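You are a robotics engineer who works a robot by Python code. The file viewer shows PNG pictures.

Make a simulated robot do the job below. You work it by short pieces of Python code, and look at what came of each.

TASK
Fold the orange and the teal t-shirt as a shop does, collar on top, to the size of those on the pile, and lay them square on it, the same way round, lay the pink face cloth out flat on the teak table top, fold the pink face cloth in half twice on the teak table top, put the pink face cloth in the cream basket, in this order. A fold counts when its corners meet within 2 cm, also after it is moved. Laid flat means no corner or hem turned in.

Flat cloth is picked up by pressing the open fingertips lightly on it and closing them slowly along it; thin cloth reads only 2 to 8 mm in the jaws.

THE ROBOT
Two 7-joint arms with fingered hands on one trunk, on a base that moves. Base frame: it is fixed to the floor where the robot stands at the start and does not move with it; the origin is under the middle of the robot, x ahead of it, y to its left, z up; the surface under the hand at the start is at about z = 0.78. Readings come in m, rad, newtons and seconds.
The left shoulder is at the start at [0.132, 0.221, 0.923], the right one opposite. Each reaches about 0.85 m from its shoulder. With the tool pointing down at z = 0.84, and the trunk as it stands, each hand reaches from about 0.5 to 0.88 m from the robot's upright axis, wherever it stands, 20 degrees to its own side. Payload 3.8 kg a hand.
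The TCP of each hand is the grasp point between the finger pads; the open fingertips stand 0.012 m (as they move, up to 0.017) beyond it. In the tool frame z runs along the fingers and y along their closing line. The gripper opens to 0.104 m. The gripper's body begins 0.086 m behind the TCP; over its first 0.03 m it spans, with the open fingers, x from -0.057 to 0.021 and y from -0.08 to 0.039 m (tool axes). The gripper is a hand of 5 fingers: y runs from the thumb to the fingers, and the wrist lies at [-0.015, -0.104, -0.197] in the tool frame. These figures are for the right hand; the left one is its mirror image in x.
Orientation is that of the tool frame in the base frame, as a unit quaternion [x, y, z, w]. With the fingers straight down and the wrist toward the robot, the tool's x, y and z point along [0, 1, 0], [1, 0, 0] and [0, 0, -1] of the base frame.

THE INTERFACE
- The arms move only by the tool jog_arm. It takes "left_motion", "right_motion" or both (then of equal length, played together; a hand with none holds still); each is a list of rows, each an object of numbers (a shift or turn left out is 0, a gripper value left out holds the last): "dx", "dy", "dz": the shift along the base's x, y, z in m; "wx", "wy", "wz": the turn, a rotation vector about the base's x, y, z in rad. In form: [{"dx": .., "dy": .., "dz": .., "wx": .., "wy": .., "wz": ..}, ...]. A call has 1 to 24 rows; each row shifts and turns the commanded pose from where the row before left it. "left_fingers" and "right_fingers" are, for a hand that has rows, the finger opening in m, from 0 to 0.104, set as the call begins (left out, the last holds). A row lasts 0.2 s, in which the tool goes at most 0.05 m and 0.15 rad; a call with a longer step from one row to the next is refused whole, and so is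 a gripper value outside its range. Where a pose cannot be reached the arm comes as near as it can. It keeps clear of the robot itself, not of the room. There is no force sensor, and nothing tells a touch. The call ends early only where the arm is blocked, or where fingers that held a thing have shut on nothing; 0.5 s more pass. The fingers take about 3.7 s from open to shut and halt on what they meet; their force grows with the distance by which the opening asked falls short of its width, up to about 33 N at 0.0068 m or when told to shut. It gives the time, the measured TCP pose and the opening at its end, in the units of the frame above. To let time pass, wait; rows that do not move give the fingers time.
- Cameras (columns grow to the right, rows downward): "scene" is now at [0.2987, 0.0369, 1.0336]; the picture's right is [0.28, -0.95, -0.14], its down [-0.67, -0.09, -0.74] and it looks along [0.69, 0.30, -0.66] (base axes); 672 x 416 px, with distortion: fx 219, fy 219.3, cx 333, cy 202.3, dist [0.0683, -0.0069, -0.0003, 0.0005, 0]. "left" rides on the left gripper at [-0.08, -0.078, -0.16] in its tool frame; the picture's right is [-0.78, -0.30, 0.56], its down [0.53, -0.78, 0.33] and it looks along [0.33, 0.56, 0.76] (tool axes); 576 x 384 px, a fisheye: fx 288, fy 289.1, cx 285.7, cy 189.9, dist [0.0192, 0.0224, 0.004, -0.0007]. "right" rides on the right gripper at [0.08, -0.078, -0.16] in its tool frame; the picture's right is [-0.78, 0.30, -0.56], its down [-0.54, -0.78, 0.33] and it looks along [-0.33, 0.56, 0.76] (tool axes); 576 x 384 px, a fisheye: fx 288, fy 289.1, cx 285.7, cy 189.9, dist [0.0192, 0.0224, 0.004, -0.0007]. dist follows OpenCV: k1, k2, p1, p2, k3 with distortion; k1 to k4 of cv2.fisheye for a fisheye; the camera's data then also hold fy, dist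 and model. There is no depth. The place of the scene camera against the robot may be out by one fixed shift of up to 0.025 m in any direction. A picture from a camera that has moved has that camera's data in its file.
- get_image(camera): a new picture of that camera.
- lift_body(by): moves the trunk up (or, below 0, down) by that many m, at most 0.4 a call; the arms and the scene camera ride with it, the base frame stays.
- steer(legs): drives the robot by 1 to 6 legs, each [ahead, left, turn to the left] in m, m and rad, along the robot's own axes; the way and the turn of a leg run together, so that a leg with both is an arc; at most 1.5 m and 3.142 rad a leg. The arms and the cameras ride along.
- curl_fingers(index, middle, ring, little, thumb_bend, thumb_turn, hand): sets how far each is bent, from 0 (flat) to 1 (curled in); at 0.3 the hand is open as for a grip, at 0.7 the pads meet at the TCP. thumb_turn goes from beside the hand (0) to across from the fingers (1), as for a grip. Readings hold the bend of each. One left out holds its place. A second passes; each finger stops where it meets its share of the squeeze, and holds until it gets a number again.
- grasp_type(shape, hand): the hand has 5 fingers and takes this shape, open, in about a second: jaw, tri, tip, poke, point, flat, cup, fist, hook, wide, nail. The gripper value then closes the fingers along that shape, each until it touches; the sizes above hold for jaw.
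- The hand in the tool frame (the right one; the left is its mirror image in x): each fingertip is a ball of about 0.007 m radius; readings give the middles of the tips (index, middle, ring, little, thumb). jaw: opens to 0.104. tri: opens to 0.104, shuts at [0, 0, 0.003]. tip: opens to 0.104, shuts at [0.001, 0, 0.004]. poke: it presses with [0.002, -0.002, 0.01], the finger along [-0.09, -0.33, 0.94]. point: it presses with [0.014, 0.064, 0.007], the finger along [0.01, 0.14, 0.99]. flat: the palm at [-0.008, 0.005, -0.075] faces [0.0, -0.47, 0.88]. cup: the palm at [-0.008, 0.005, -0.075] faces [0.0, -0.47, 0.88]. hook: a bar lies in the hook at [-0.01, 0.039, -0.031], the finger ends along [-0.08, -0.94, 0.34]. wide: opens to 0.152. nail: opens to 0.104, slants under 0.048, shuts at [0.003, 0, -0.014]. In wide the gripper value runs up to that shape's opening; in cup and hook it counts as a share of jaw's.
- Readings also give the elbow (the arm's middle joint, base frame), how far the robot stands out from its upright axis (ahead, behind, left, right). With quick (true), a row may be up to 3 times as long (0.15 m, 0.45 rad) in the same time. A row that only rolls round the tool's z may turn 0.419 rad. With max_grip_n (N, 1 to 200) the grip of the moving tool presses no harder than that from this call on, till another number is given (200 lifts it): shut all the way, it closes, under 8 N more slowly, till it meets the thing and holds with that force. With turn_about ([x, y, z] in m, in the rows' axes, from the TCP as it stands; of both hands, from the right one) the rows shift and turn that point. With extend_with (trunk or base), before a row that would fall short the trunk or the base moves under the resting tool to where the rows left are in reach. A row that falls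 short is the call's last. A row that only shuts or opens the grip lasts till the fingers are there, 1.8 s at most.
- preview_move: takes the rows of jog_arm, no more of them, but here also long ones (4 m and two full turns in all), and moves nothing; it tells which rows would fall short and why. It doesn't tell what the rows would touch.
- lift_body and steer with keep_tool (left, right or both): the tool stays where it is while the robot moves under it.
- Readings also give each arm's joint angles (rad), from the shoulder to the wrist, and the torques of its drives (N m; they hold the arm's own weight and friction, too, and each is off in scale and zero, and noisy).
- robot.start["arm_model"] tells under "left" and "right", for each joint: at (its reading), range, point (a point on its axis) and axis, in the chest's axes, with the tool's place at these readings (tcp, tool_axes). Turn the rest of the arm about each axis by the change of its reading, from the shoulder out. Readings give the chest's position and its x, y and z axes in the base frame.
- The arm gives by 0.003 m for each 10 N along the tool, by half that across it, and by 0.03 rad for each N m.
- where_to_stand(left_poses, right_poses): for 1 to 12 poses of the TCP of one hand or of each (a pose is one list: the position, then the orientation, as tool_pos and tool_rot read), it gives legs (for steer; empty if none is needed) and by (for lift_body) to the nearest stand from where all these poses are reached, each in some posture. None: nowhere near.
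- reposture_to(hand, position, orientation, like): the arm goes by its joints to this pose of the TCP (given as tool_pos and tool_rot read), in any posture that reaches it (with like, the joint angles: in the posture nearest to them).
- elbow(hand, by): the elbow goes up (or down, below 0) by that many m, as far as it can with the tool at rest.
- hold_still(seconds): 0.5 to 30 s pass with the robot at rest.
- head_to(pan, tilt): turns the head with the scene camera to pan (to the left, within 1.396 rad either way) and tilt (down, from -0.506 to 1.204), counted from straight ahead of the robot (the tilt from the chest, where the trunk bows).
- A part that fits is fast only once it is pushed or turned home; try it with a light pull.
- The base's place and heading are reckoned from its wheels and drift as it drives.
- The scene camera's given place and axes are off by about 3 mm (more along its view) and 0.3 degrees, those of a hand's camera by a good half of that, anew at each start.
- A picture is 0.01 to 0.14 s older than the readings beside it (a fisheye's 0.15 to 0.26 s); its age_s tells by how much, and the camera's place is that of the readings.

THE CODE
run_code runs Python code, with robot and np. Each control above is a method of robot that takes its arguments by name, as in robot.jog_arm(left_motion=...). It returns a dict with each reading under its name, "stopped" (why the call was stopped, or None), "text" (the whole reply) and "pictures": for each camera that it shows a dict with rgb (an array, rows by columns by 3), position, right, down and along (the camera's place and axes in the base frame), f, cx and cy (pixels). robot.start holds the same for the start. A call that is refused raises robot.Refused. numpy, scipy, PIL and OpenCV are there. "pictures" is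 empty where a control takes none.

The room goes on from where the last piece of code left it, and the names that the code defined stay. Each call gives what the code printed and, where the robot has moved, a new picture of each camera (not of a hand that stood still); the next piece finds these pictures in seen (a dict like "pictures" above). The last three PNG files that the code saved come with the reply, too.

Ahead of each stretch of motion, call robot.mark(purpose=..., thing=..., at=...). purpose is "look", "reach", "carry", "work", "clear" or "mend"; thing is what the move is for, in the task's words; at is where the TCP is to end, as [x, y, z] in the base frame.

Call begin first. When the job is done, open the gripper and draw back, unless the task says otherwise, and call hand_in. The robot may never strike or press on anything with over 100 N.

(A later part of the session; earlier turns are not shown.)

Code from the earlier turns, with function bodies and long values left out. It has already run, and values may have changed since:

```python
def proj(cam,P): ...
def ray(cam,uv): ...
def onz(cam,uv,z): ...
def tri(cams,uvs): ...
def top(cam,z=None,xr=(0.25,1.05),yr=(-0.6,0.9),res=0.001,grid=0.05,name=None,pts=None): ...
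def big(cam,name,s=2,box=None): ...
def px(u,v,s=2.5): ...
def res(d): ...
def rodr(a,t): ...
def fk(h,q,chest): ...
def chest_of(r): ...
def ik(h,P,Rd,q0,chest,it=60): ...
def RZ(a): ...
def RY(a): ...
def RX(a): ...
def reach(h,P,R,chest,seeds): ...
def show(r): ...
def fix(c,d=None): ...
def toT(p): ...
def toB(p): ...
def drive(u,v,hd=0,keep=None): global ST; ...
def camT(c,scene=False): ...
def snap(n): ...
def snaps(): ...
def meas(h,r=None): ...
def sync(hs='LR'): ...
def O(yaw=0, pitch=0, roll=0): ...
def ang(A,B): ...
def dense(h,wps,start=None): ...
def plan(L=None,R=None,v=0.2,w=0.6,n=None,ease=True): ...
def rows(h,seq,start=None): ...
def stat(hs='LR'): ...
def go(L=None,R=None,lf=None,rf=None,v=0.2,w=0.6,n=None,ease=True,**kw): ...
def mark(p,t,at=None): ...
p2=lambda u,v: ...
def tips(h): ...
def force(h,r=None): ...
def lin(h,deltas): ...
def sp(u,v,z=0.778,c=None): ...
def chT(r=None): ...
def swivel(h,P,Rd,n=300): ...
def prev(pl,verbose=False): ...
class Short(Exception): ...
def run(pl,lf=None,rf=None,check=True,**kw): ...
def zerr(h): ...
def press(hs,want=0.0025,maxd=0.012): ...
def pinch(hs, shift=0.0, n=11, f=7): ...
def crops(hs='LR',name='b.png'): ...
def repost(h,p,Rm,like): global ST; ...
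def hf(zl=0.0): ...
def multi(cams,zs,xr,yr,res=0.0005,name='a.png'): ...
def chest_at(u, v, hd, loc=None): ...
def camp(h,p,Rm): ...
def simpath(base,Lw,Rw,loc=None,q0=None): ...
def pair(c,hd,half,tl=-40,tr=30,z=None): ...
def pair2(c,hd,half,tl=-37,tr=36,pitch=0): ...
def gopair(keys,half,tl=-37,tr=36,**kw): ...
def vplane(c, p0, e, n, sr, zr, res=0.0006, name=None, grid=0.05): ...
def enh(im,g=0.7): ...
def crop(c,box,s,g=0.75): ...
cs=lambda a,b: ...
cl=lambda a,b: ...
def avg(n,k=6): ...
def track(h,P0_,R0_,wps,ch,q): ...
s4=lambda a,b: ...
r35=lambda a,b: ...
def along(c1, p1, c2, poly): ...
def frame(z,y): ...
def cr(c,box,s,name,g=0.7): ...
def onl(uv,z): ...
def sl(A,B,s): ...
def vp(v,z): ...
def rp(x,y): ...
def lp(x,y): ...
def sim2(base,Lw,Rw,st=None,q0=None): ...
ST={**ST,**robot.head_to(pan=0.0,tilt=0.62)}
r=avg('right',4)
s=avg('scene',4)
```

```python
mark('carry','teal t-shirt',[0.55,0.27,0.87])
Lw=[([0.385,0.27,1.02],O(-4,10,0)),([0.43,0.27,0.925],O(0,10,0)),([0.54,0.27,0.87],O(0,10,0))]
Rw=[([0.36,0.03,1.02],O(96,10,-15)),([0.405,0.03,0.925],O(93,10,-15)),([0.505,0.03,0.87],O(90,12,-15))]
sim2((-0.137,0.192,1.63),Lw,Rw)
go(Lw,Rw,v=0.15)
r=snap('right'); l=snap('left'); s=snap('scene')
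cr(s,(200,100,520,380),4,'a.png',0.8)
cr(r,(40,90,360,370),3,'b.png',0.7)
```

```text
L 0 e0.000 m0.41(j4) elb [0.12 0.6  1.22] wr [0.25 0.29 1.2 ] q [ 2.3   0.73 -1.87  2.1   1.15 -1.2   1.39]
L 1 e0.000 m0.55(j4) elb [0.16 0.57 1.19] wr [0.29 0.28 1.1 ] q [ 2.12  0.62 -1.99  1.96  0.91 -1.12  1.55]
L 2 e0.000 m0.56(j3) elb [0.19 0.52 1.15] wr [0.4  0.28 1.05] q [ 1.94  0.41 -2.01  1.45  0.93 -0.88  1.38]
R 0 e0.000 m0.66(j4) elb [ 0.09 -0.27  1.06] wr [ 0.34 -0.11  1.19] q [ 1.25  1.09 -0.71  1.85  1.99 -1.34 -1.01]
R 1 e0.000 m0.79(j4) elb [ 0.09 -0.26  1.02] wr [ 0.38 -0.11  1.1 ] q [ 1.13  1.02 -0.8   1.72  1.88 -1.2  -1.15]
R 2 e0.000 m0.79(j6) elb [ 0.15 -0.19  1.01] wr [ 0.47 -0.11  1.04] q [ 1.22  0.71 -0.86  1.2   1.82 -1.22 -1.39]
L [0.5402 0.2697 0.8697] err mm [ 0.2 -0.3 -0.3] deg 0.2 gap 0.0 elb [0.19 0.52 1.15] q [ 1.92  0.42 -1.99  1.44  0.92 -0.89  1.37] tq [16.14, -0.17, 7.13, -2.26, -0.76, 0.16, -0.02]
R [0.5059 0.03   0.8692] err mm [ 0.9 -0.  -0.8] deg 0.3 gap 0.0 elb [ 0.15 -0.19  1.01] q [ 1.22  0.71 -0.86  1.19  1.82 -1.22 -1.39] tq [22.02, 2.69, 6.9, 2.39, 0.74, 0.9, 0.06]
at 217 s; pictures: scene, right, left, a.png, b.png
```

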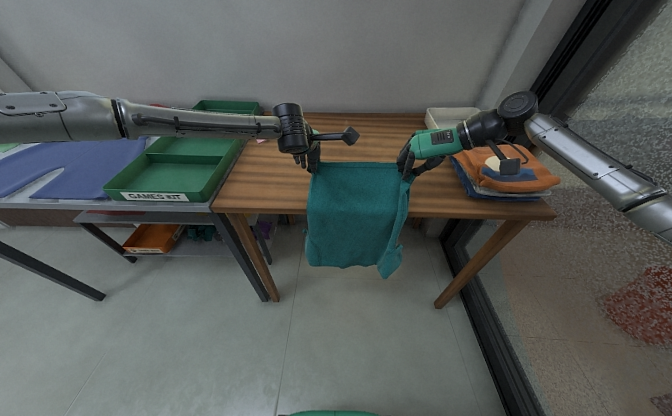

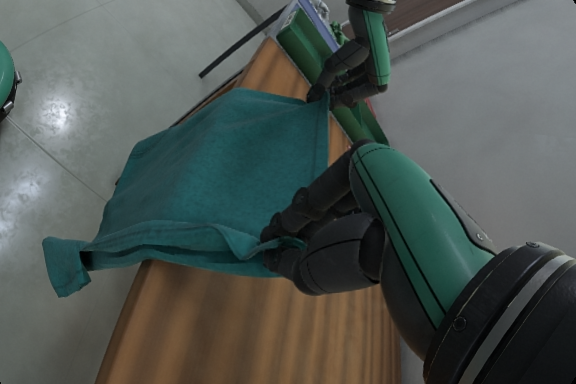

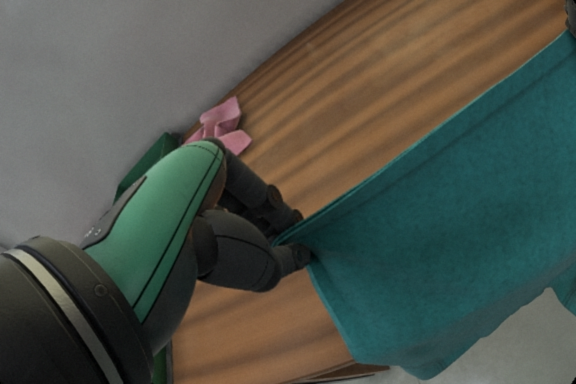

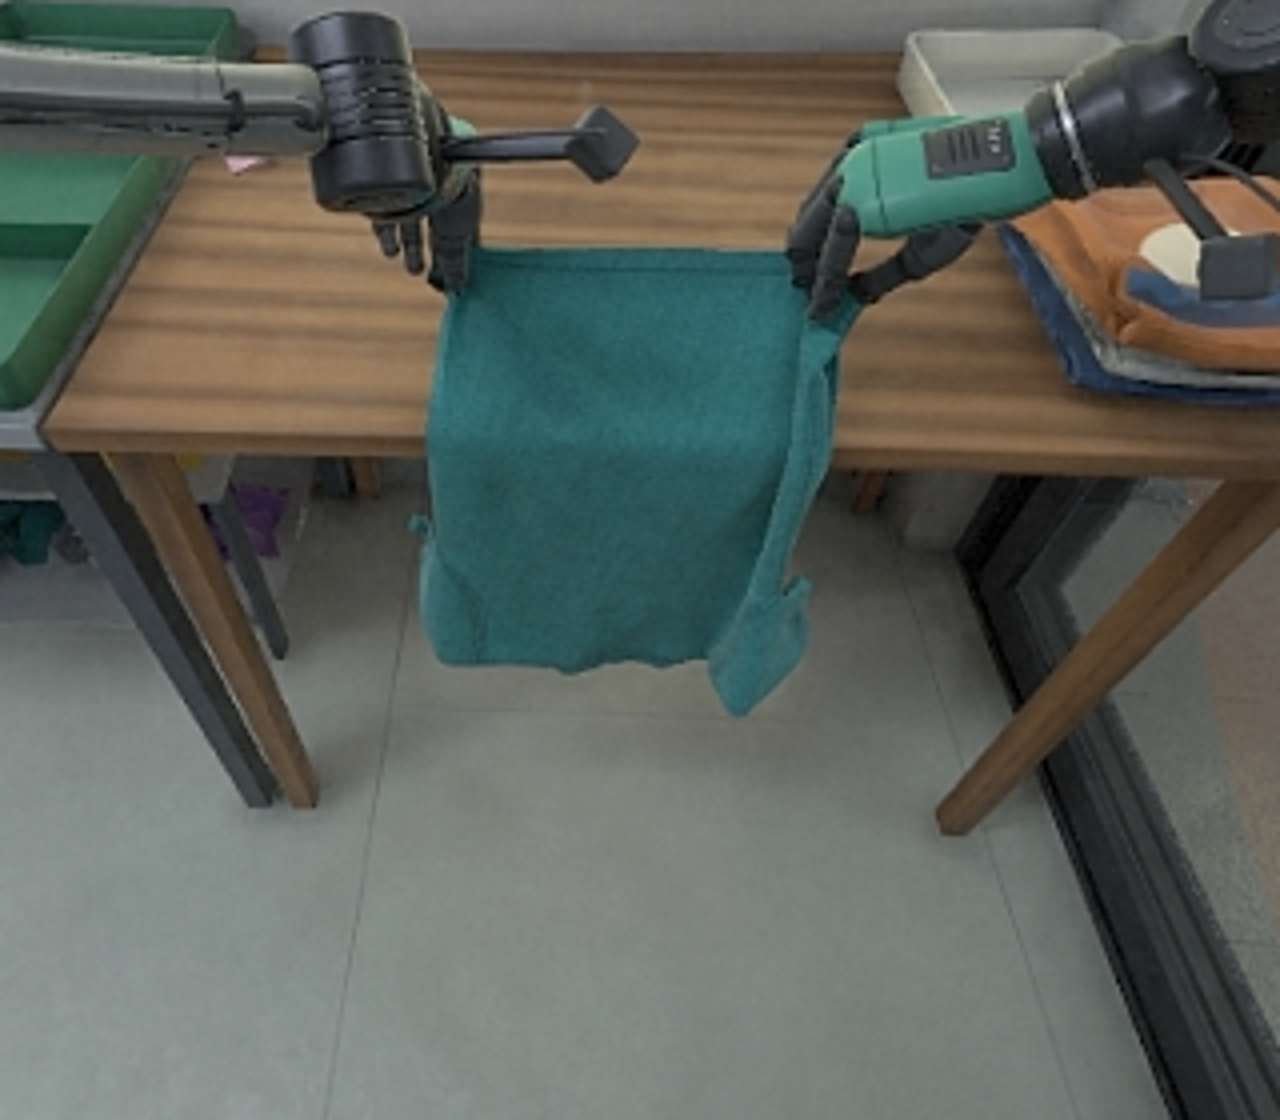

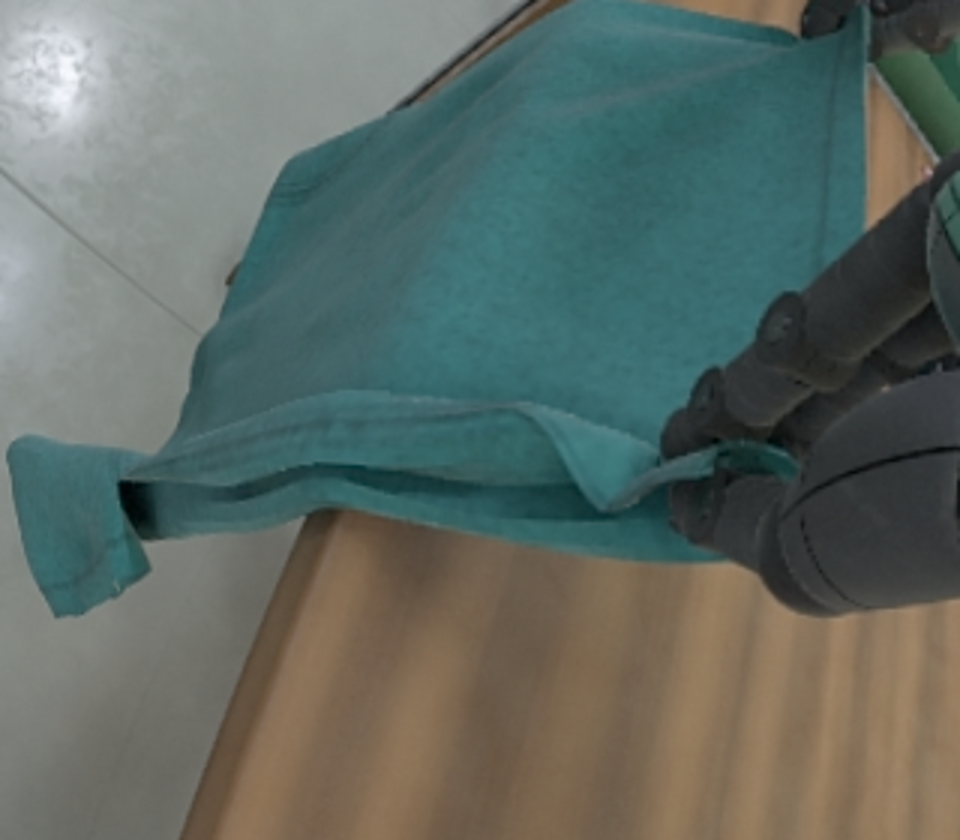

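```python
mark('carry','teal t-shirt',[0.74,0.21,0.87])
drive(0.06,0.135,1.0);sync();stat()
r=snap('right'); l=snap('left'); s=snap('scene')
cr(s,(200,100,520,380),4,'a.png',0.8)
cr(l,(250,100,576,384),3,'b.png',0.7)
```

```text
base [0.058 0.138 0.   ] 1.46 None
L [0.736  0.2103 0.8693] err mm [0. 0. 0.] deg 0.0 gap 0.0 elb [0.39 0.46 1.14] q [ 1.92  0.42 -1.99  1.44  0.92 -0.89  1.37] tq [16.55, 0.67, 7.15, -2.02, -0.69, 0.08, -0.03]
R [ 0.7006 -0.0292  0.869 ] err mm [0. 0. 0.] deg 0.0 gap 0.0 elb [ 0.34 -0.25  1.  ] q [ 1.22  0.71 -0.86  1.19  1.82 -1.22 -1.39] tq [22.38, 2.27, 6.94, 2.35, 0.79, 0.66, 0.02]
at 219 s; pictures: scene, right, left, a.png, b.png
```

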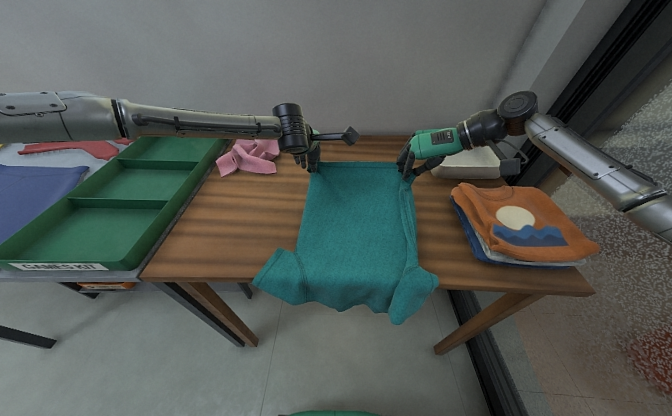

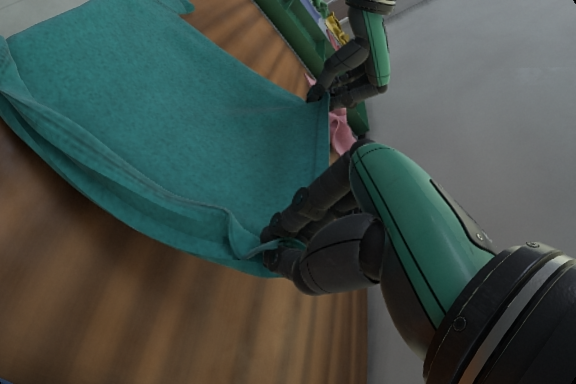

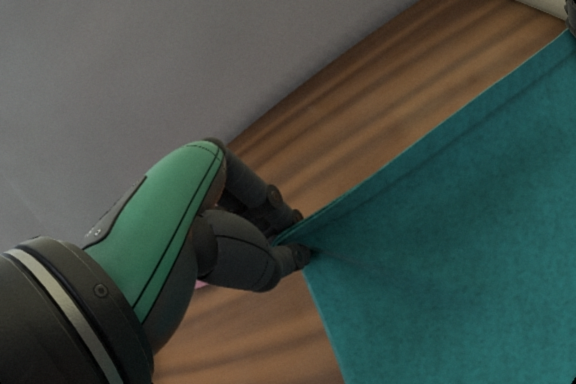

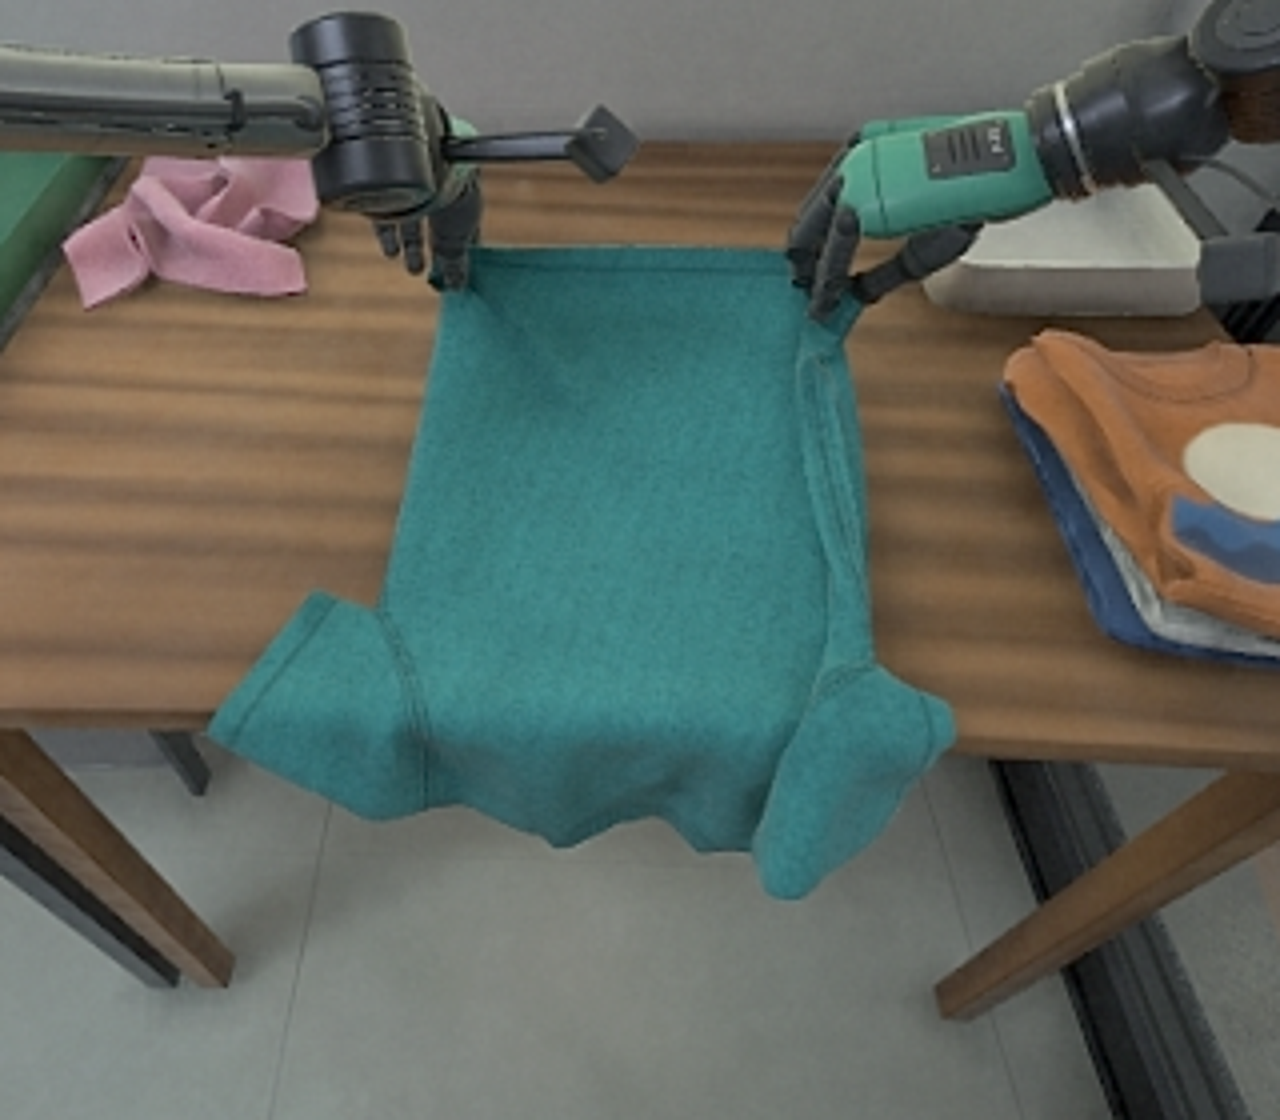

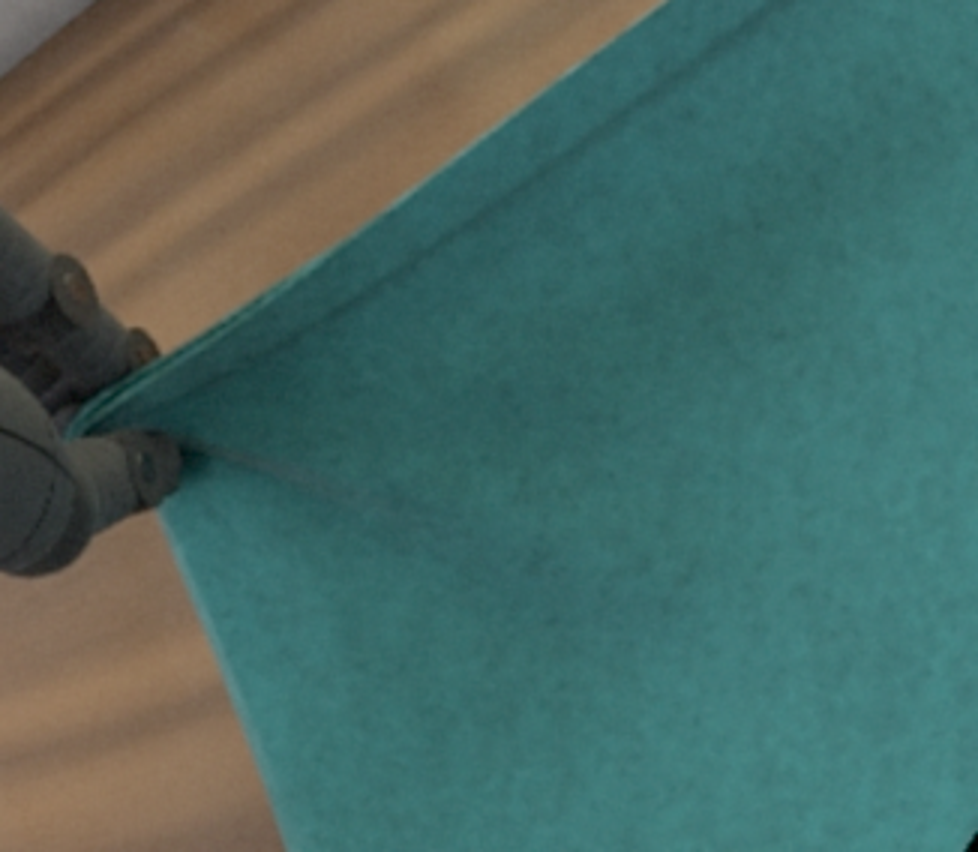

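```python
mark('carry','teal t-shirt',[0.90,0.24,0.87])
drive(0.222,0.165,1.0);sync();stat()
ST={**ST,**robot.head_to(pan=0.0,tilt=0.85)}
r=snap('right'); l=snap('left'); s=avg('scene',3)
top(s,z=0.783,xr=(0.42,1.02),yr=(-0.2,0.45),res=0.0006,name='/tmp/a.png')
cr(r,(0,0,400,384),3,'b.png',0.7)
```

```text
base [0.215 0.16  0.   ] 0.71 None
L [0.8944 0.231  0.8691] err mm [0. 0. 0.] deg 0.0 gap 0.0 elb [0.55 0.48 1.14] q [ 1.92  0.42 -1.99  1.44  0.92 -0.89  1.37] tq [16.52, 0.41, 7.18, -1.95, -0.67, 0.11, -0.02]
R [ 0.8565 -0.0082  0.8689] err mm [0. 0. 0.] deg 0.0 gap 0.0 elb [ 0.5  -0.23  1.01] q [ 1.22  0.71 -0.86  1.19  1.82 -1.22 -1.39] tq [22.45, 2.12, 6.83, 2.52, 0.77, 0.58, 0.1]
at 223 s; pictures: scene, right, left, a.png, b.png
```

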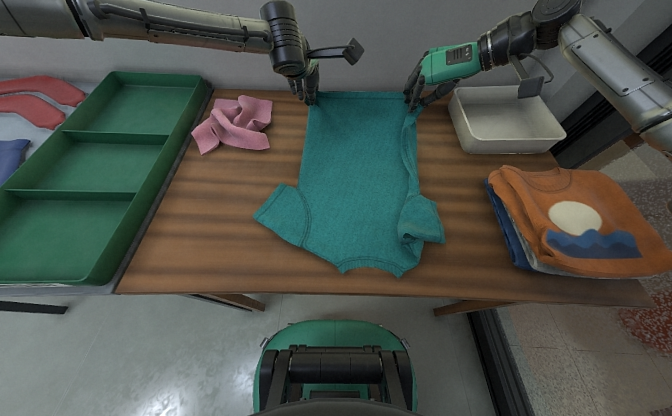

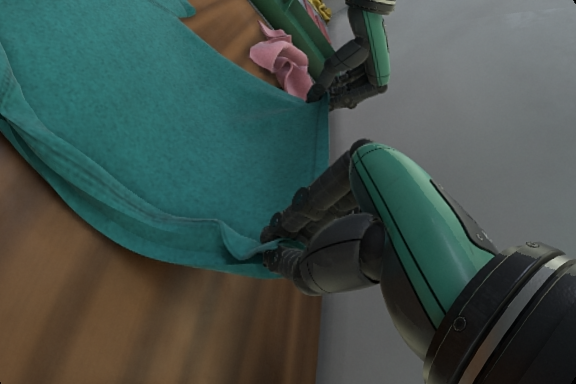

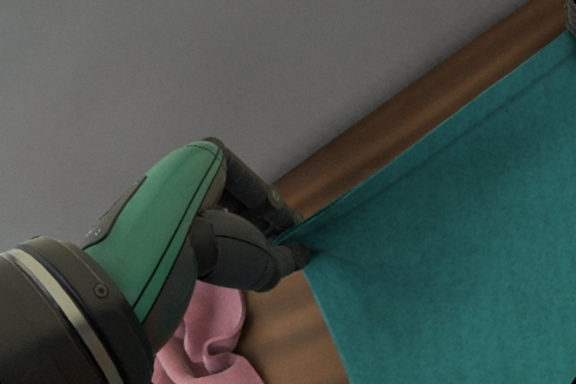

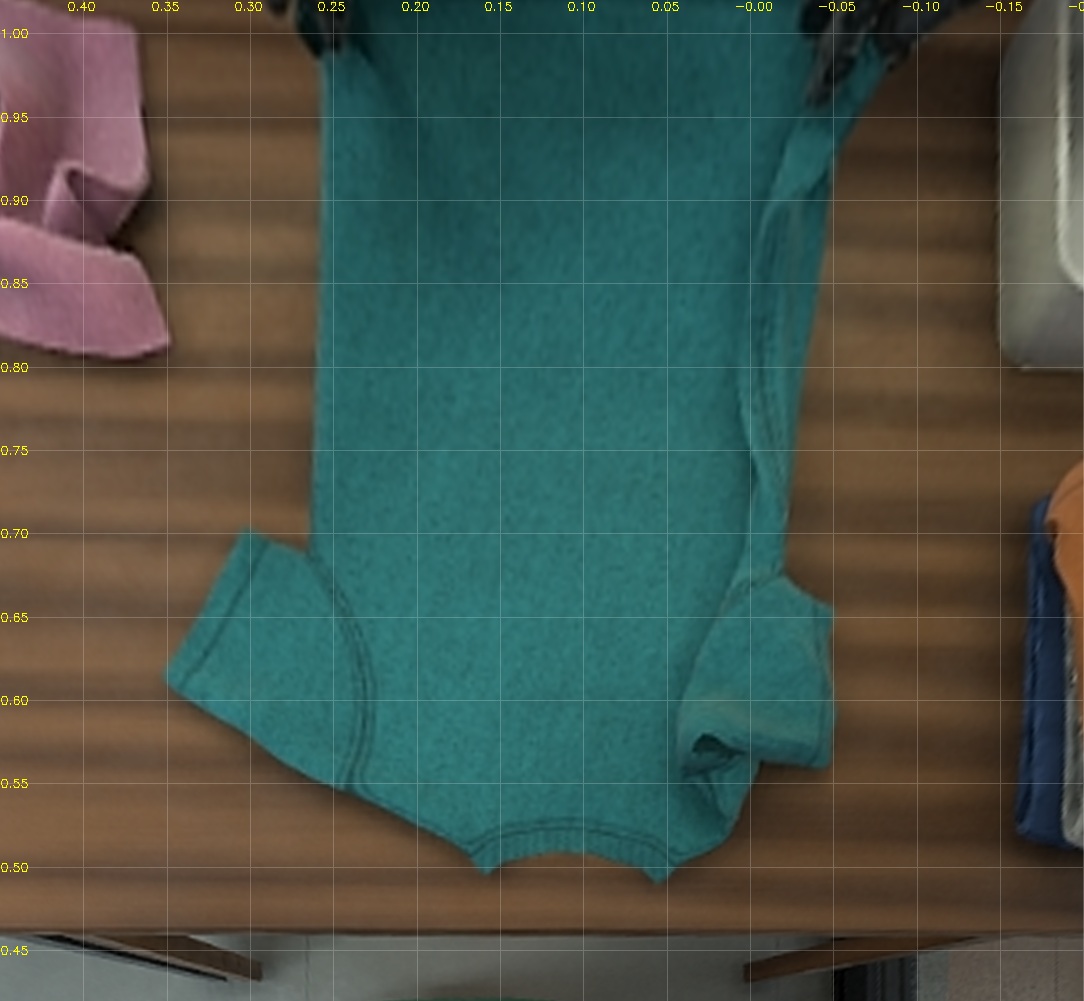

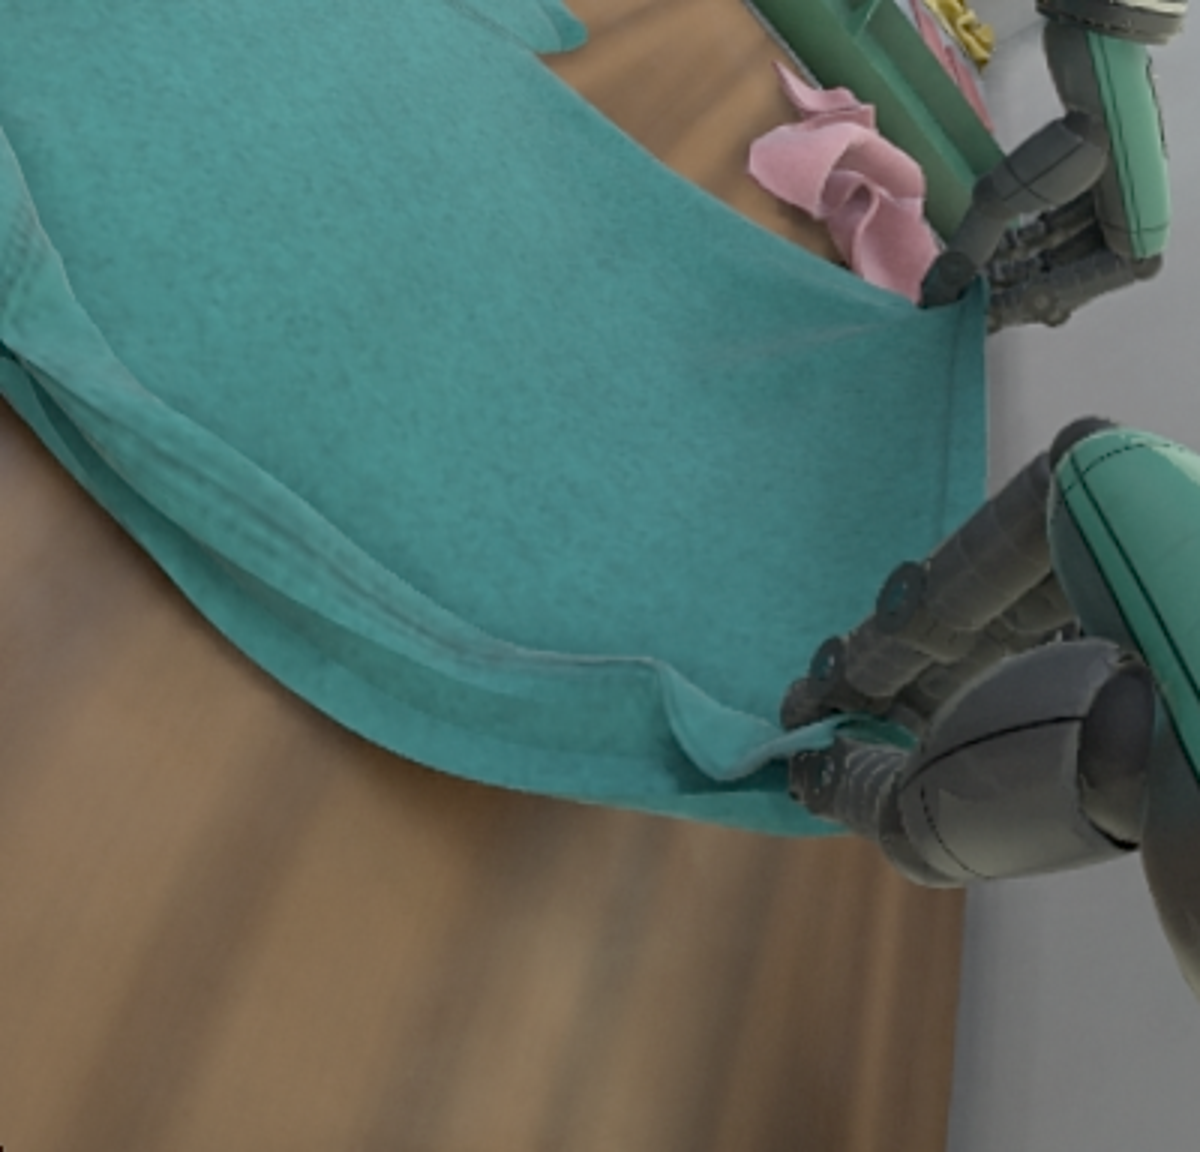

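```python
B=(0.215,0.16,0.71)
Lw=[([0.923,0.232,0.797],O(0,12,0)),([0.945,0.238,0.80],O(0,12,0)),([0.93,0.235,0.87],O(-10,8,0)),([0.70,0.10,0.93],O(-50,0,0)),([0.60,-0.03,0.85],O(-75,0,0)),([0.60,-0.03,0.79],O(-75,0,0)),([0.62,0.03,0.90],O(-75,0,0)),([0.635,0.15,0.81],O(-75,0,0))]
Rw=[([0.885,-0.008,0.815],O(85,12,-15)),([0.89,0.02,0.85],O(60,8,-8)),([0.915,0.06,0.805],O(30,5,0))]
sim2(B,Lw,Rw)
print(ST['stands out'])
```

```text
L 0 e0.000 m0.53(j3) elb [0.56 0.45 1.1 ] wr [0.78 0.25 0.97] q [ 1.76  0.31 -2.03  1.22  0.78 -0.76  1.45]
L 1 e0.000 m0.54(j3) elb [0.56 0.44 1.09] wr [0.8  0.25 0.97] q [ 1.75  0.27 -2.02  1.09  0.85 -0.71  1.36]
L 2 e0.000 m0.59(j3) elb [0.55 0.47 1.14] wr [0.8  0.27 1.05] q [ 1.89  0.37 -1.98  1.21  1.17 -0.7   0.97]
L 3 e0.000 m0.65(j4) elb [0.54 0.49 1.19] wr [0.64 0.19 1.13] q [ 2.09  0.46 -1.86  1.86  1.45 -0.79  0.63]
L 4 e0.000 m0.49(j2) elb [0.57 0.39 1.15] wr [0.59 0.07 1.05] q [ 1.91  0.09 -1.88  1.74  1.39 -0.65  0.46]
L 5 e0.000 m0.45(j2) elb [0.57 0.38 1.11] wr [0.59 0.07 0.99] q [ 1.81  0.05 -1.97  1.69  1.25 -0.57  0.52]
L 6 e0.000 m0.64(j4) elb [0.55 0.45 1.17] wr [0.61 0.13 1.1 ] q [ 2.    0.31 -1.84  1.87  1.57 -0.69  0.28]
L 7 e0.000 m0.51(j4) elb [0.52 0.54 1.13] wr [0.62 0.25 1.01] q [ 1.89  0.64 -2.02  2.    1.49 -0.55  0.04]
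R 0 e0.000 m0.87(j6) elb [ 0.51 -0.2   0.99] wr [ 0.84 -0.15  0.98] q [ 1.2   0.6  -0.88  0.98  1.79 -1.14 -1.49]
R 1 e0.000 m1.05(j6) elb [ 0.51 -0.21  1.01] wr [ 0.81 -0.09  1.03] q [ 1.27  0.66 -1.01  1.25  1.5  -0.96 -0.71]
R 2 e0.000 m0.91(j2) elb [ 0.53 -0.17  1.  ] wr [ 0.82 -0.01  0.99] q [ 1.29  0.51 -1.13  1.17  1.07 -0.85  0.08]
[0.71, 0.39, 0.39, 0.47]
at 223 s; pictures: none, as the robot has not moved
```

```python
mark('carry','teal t-shirt',[0.923,0.232,0.797])
go([([0.912,0.232,0.83],O(0,11,0)),([0.922,0.233,0.798],O(0,12,0))],[([0.872,-0.008,0.84],O(88,12,-15)),([0.883,-0.008,0.818],O(85,12,-15))],v=0.1)
mark('clear','teal t-shirt',[0.93,0.235,0.87])
run({'L':lin('L',[[0.002,0,0]]*4+[[0.008,0.002,0.001]]*4+[[0.004,0,0.012],[0,0,0.02],[-0.008,0,0.025]])},lf=0.034,check=False)
r=snap('right'); l=snap('left'); s=avg('scene',3)
top(s,z=0.783,xr=(0.42,1.02),yr=(-0.2,0.45),res=0.0006,name='/tmp/a.png')
cr(l,(176,100,576,384),3,'b.png',0.7)
```

```text
L [0.9219 0.2327 0.7987] err mm [-0.1 -0.3  0.7] deg 0.3 gap 0.0 elb [0.56 0.46 1.1 ] q [ 1.77  0.32 -2.03  1.24  0.78 -0.76  1.45] tq [16.5, 0.14, 6.39, -2.04, -0.68, 0.07, -0.04]
R [ 0.8828 -0.008   0.8182] err mm [-0.2 -0.   0.2] deg 0.2 gap 0.0 elb [ 0.51 -0.2   0.99] q [ 1.19  0.61 -0.86  1.01  1.78 -1.14 -1.47] tq [22.75, 1.84, 6.16, 2.89, 0.69, 0.7, 0.04]
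L [0.9578 0.2406 0.8596] err mm [-0.2 -0.4  0.6] deg 0.1 gap 0.0344 elb [0.56 0.45 1.12] q [ 1.83  0.29 -1.97  1.1   0.99 -0.76  1.21] tq [17.15, -0.08, 6.0, -2.25, -0.64, 0.25, -0.05]
at 227 s; pictures: scene, right, left, a.png, b.png
```

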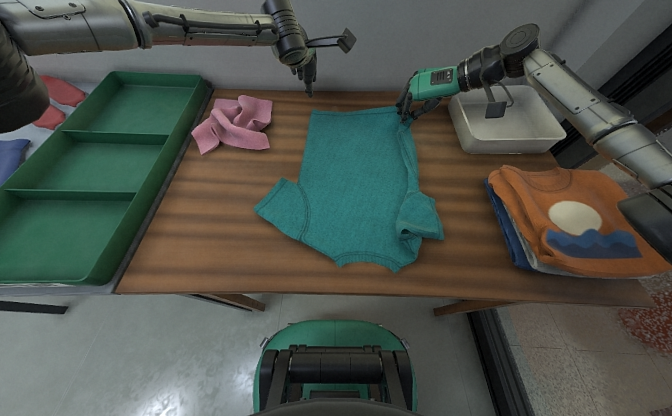

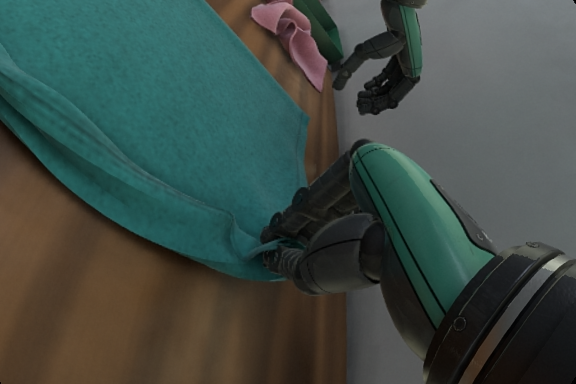

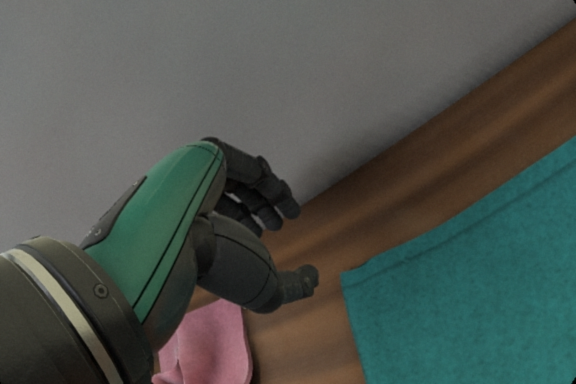

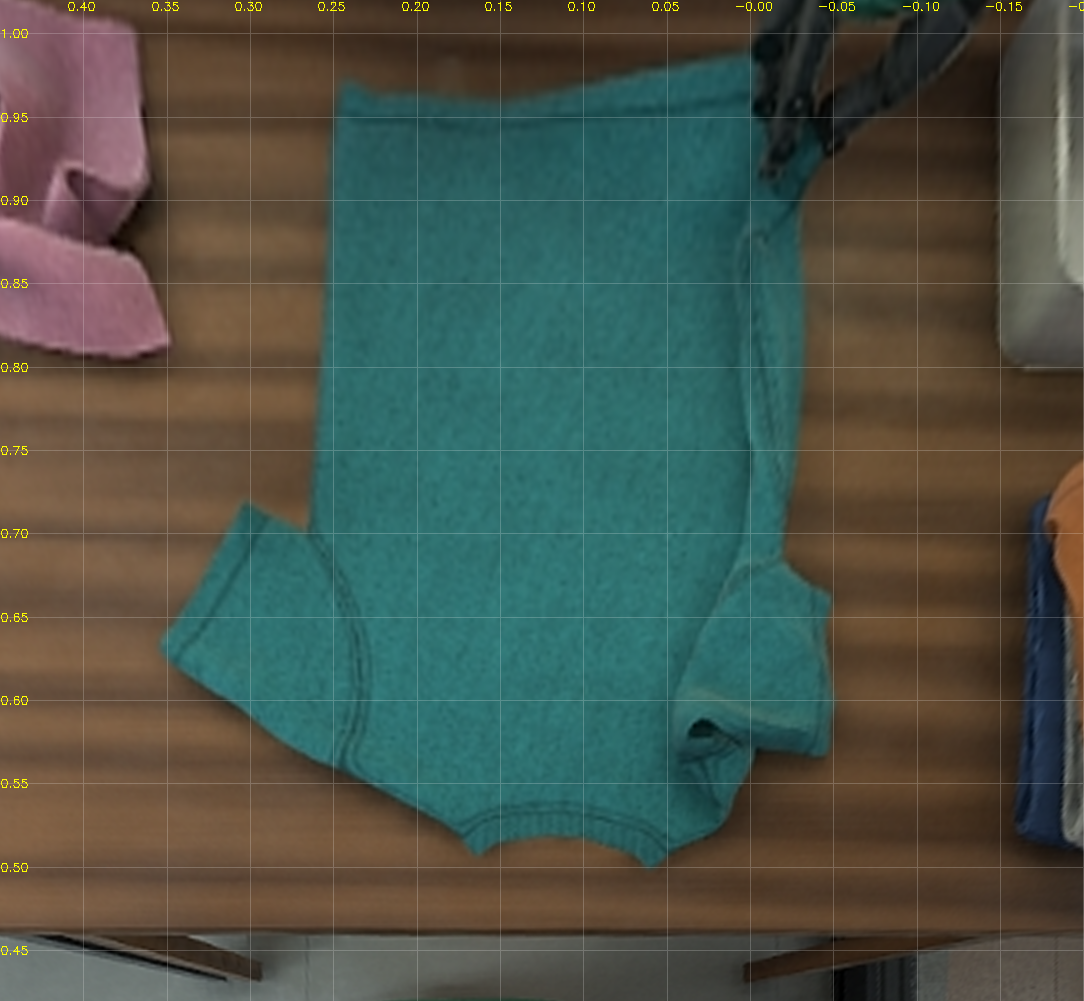

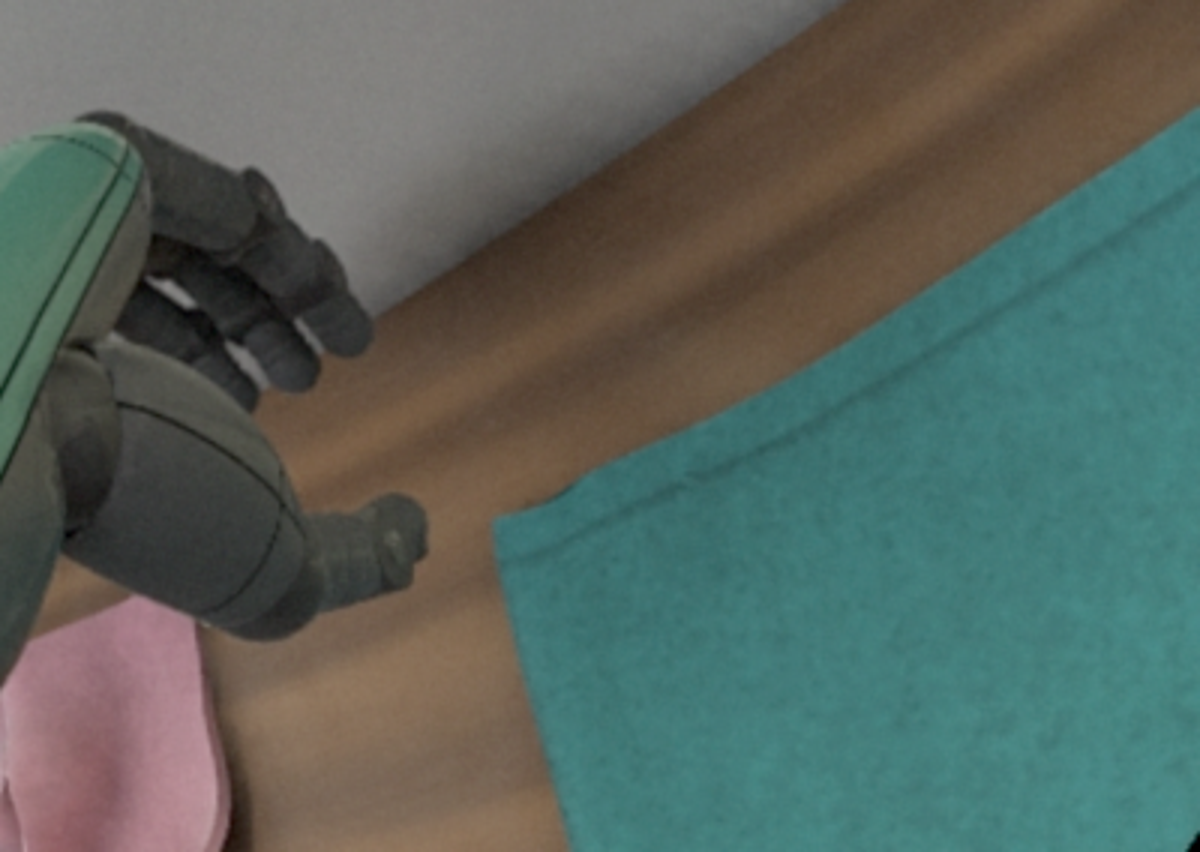

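```python
r=avg('right',4); l=avg('left',4); s=avg('scene',6)
multi([l,r,s],[0.783],(0.80,1.02),(-0.06,0.30),res=0.0008,name='/tmp/a.png')
print(tri([l,r,s],[(176+494/3,100+520/3),(307,114),(312,111)]))
cr(s,(370,170,470,290),10,'b.png',0.8)
top(s,z=0.783,xr=(0.47,0.75),yr=(-0.1,0.2),res=0.0003,name='/tmp/c.png',grid=0.025);
```

```text
(array([0.95554775, 0.24397745, 0.78408589]), [0.0034, 0.0046, 0.0025])
at 227 s; pictures: a.png, b.png, c.png
```

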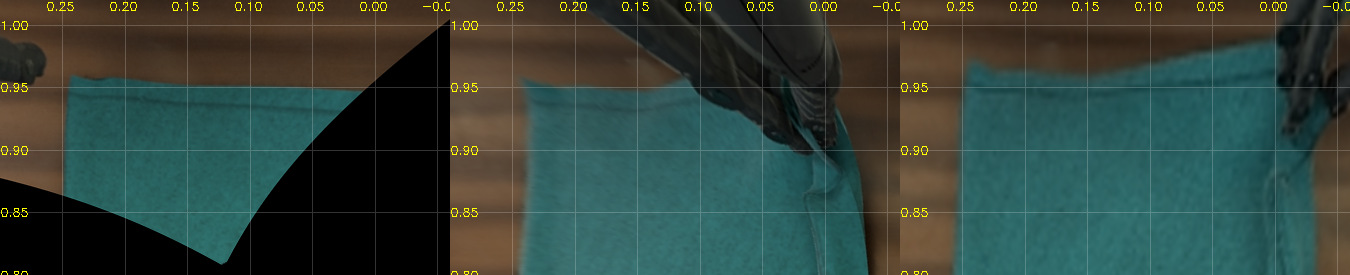

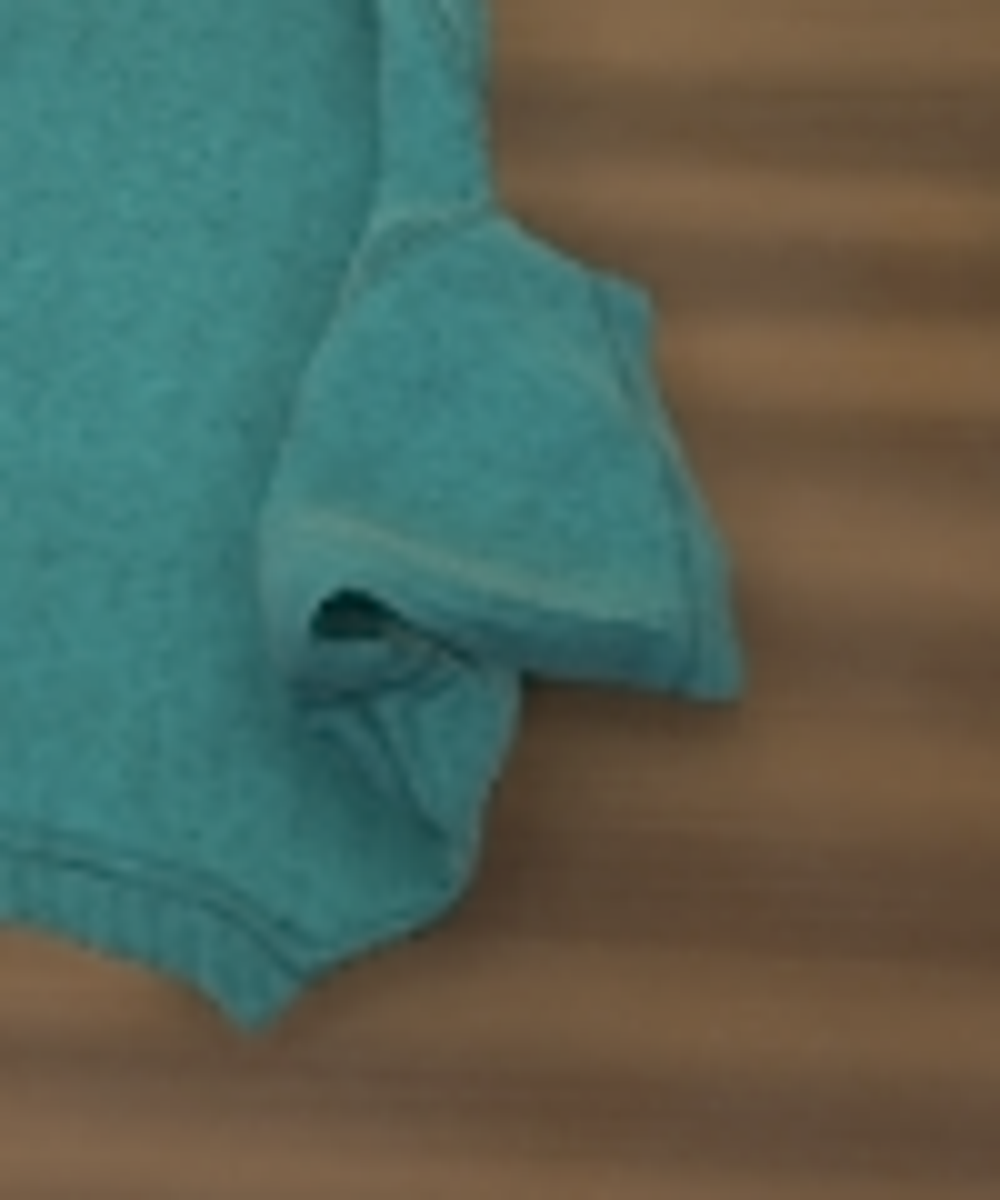

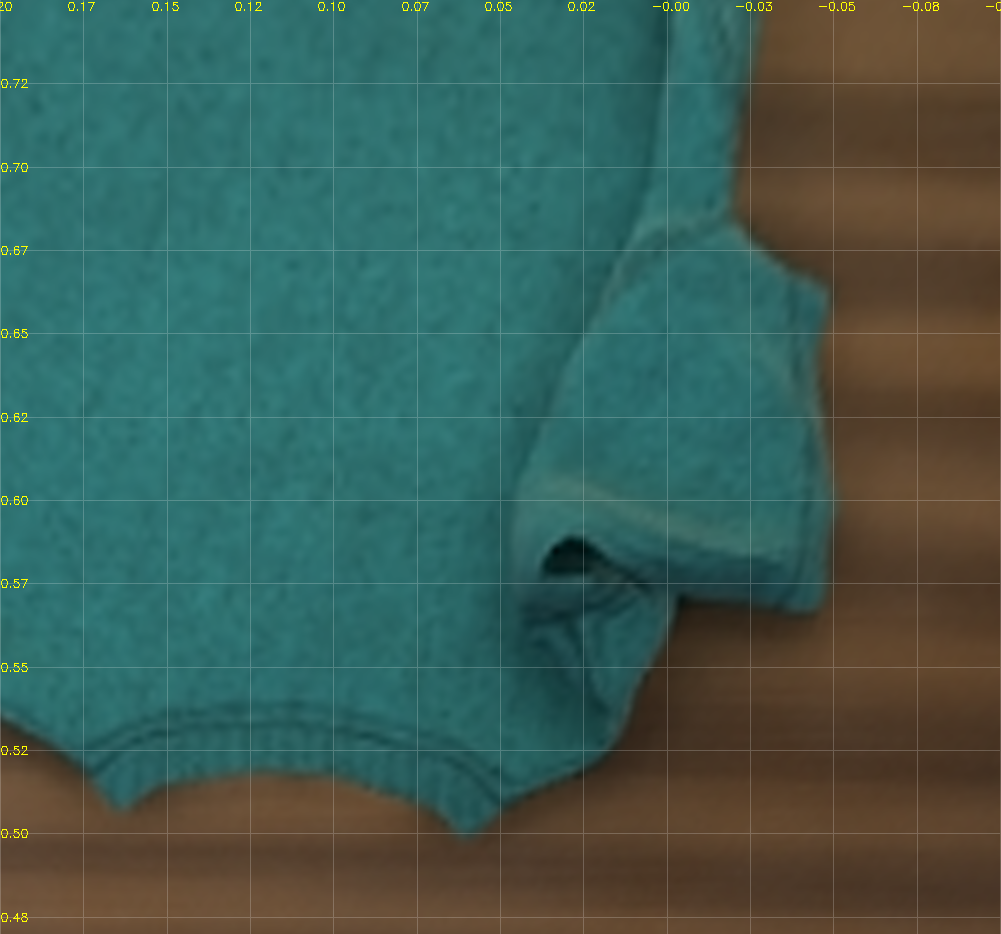

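```python
mark('reach','teal t-shirt',[0.60,-0.035,0.79])
go(L=[([0.80,0.15,0.90],O(-35,5,0)),([0.64,0.01,0.885],O(-72,0,0)),([0.60,-0.035,0.845],O(-85,0,0))],lf=0.03,v=0.22,w=0.7)
r=avg('right',4); l=avg('left',4); s=avg('scene',4)
cr(l,(176,120,476,384),4,'a.png',0.7)
multi([l,s],[0.783,0.80],(0.48,0.72),(-0.1,0.12),res=0.0004,name='/tmp/b.png')
```

```text
L [ 0.5993 -0.035   0.8459] err mm [-0.7 -0.   0.9] deg 0.3 gap 0.0306 elb [0.57 0.39 1.13] q [ 1.84  0.08 -1.84  1.66  1.58 -0.67  0.1 ] tq [13.43, 1.08, 7.75, -0.54, -0.15, 0.79, 0.05]
at 231 s; pictures: scene, left, a.png, b.png
```

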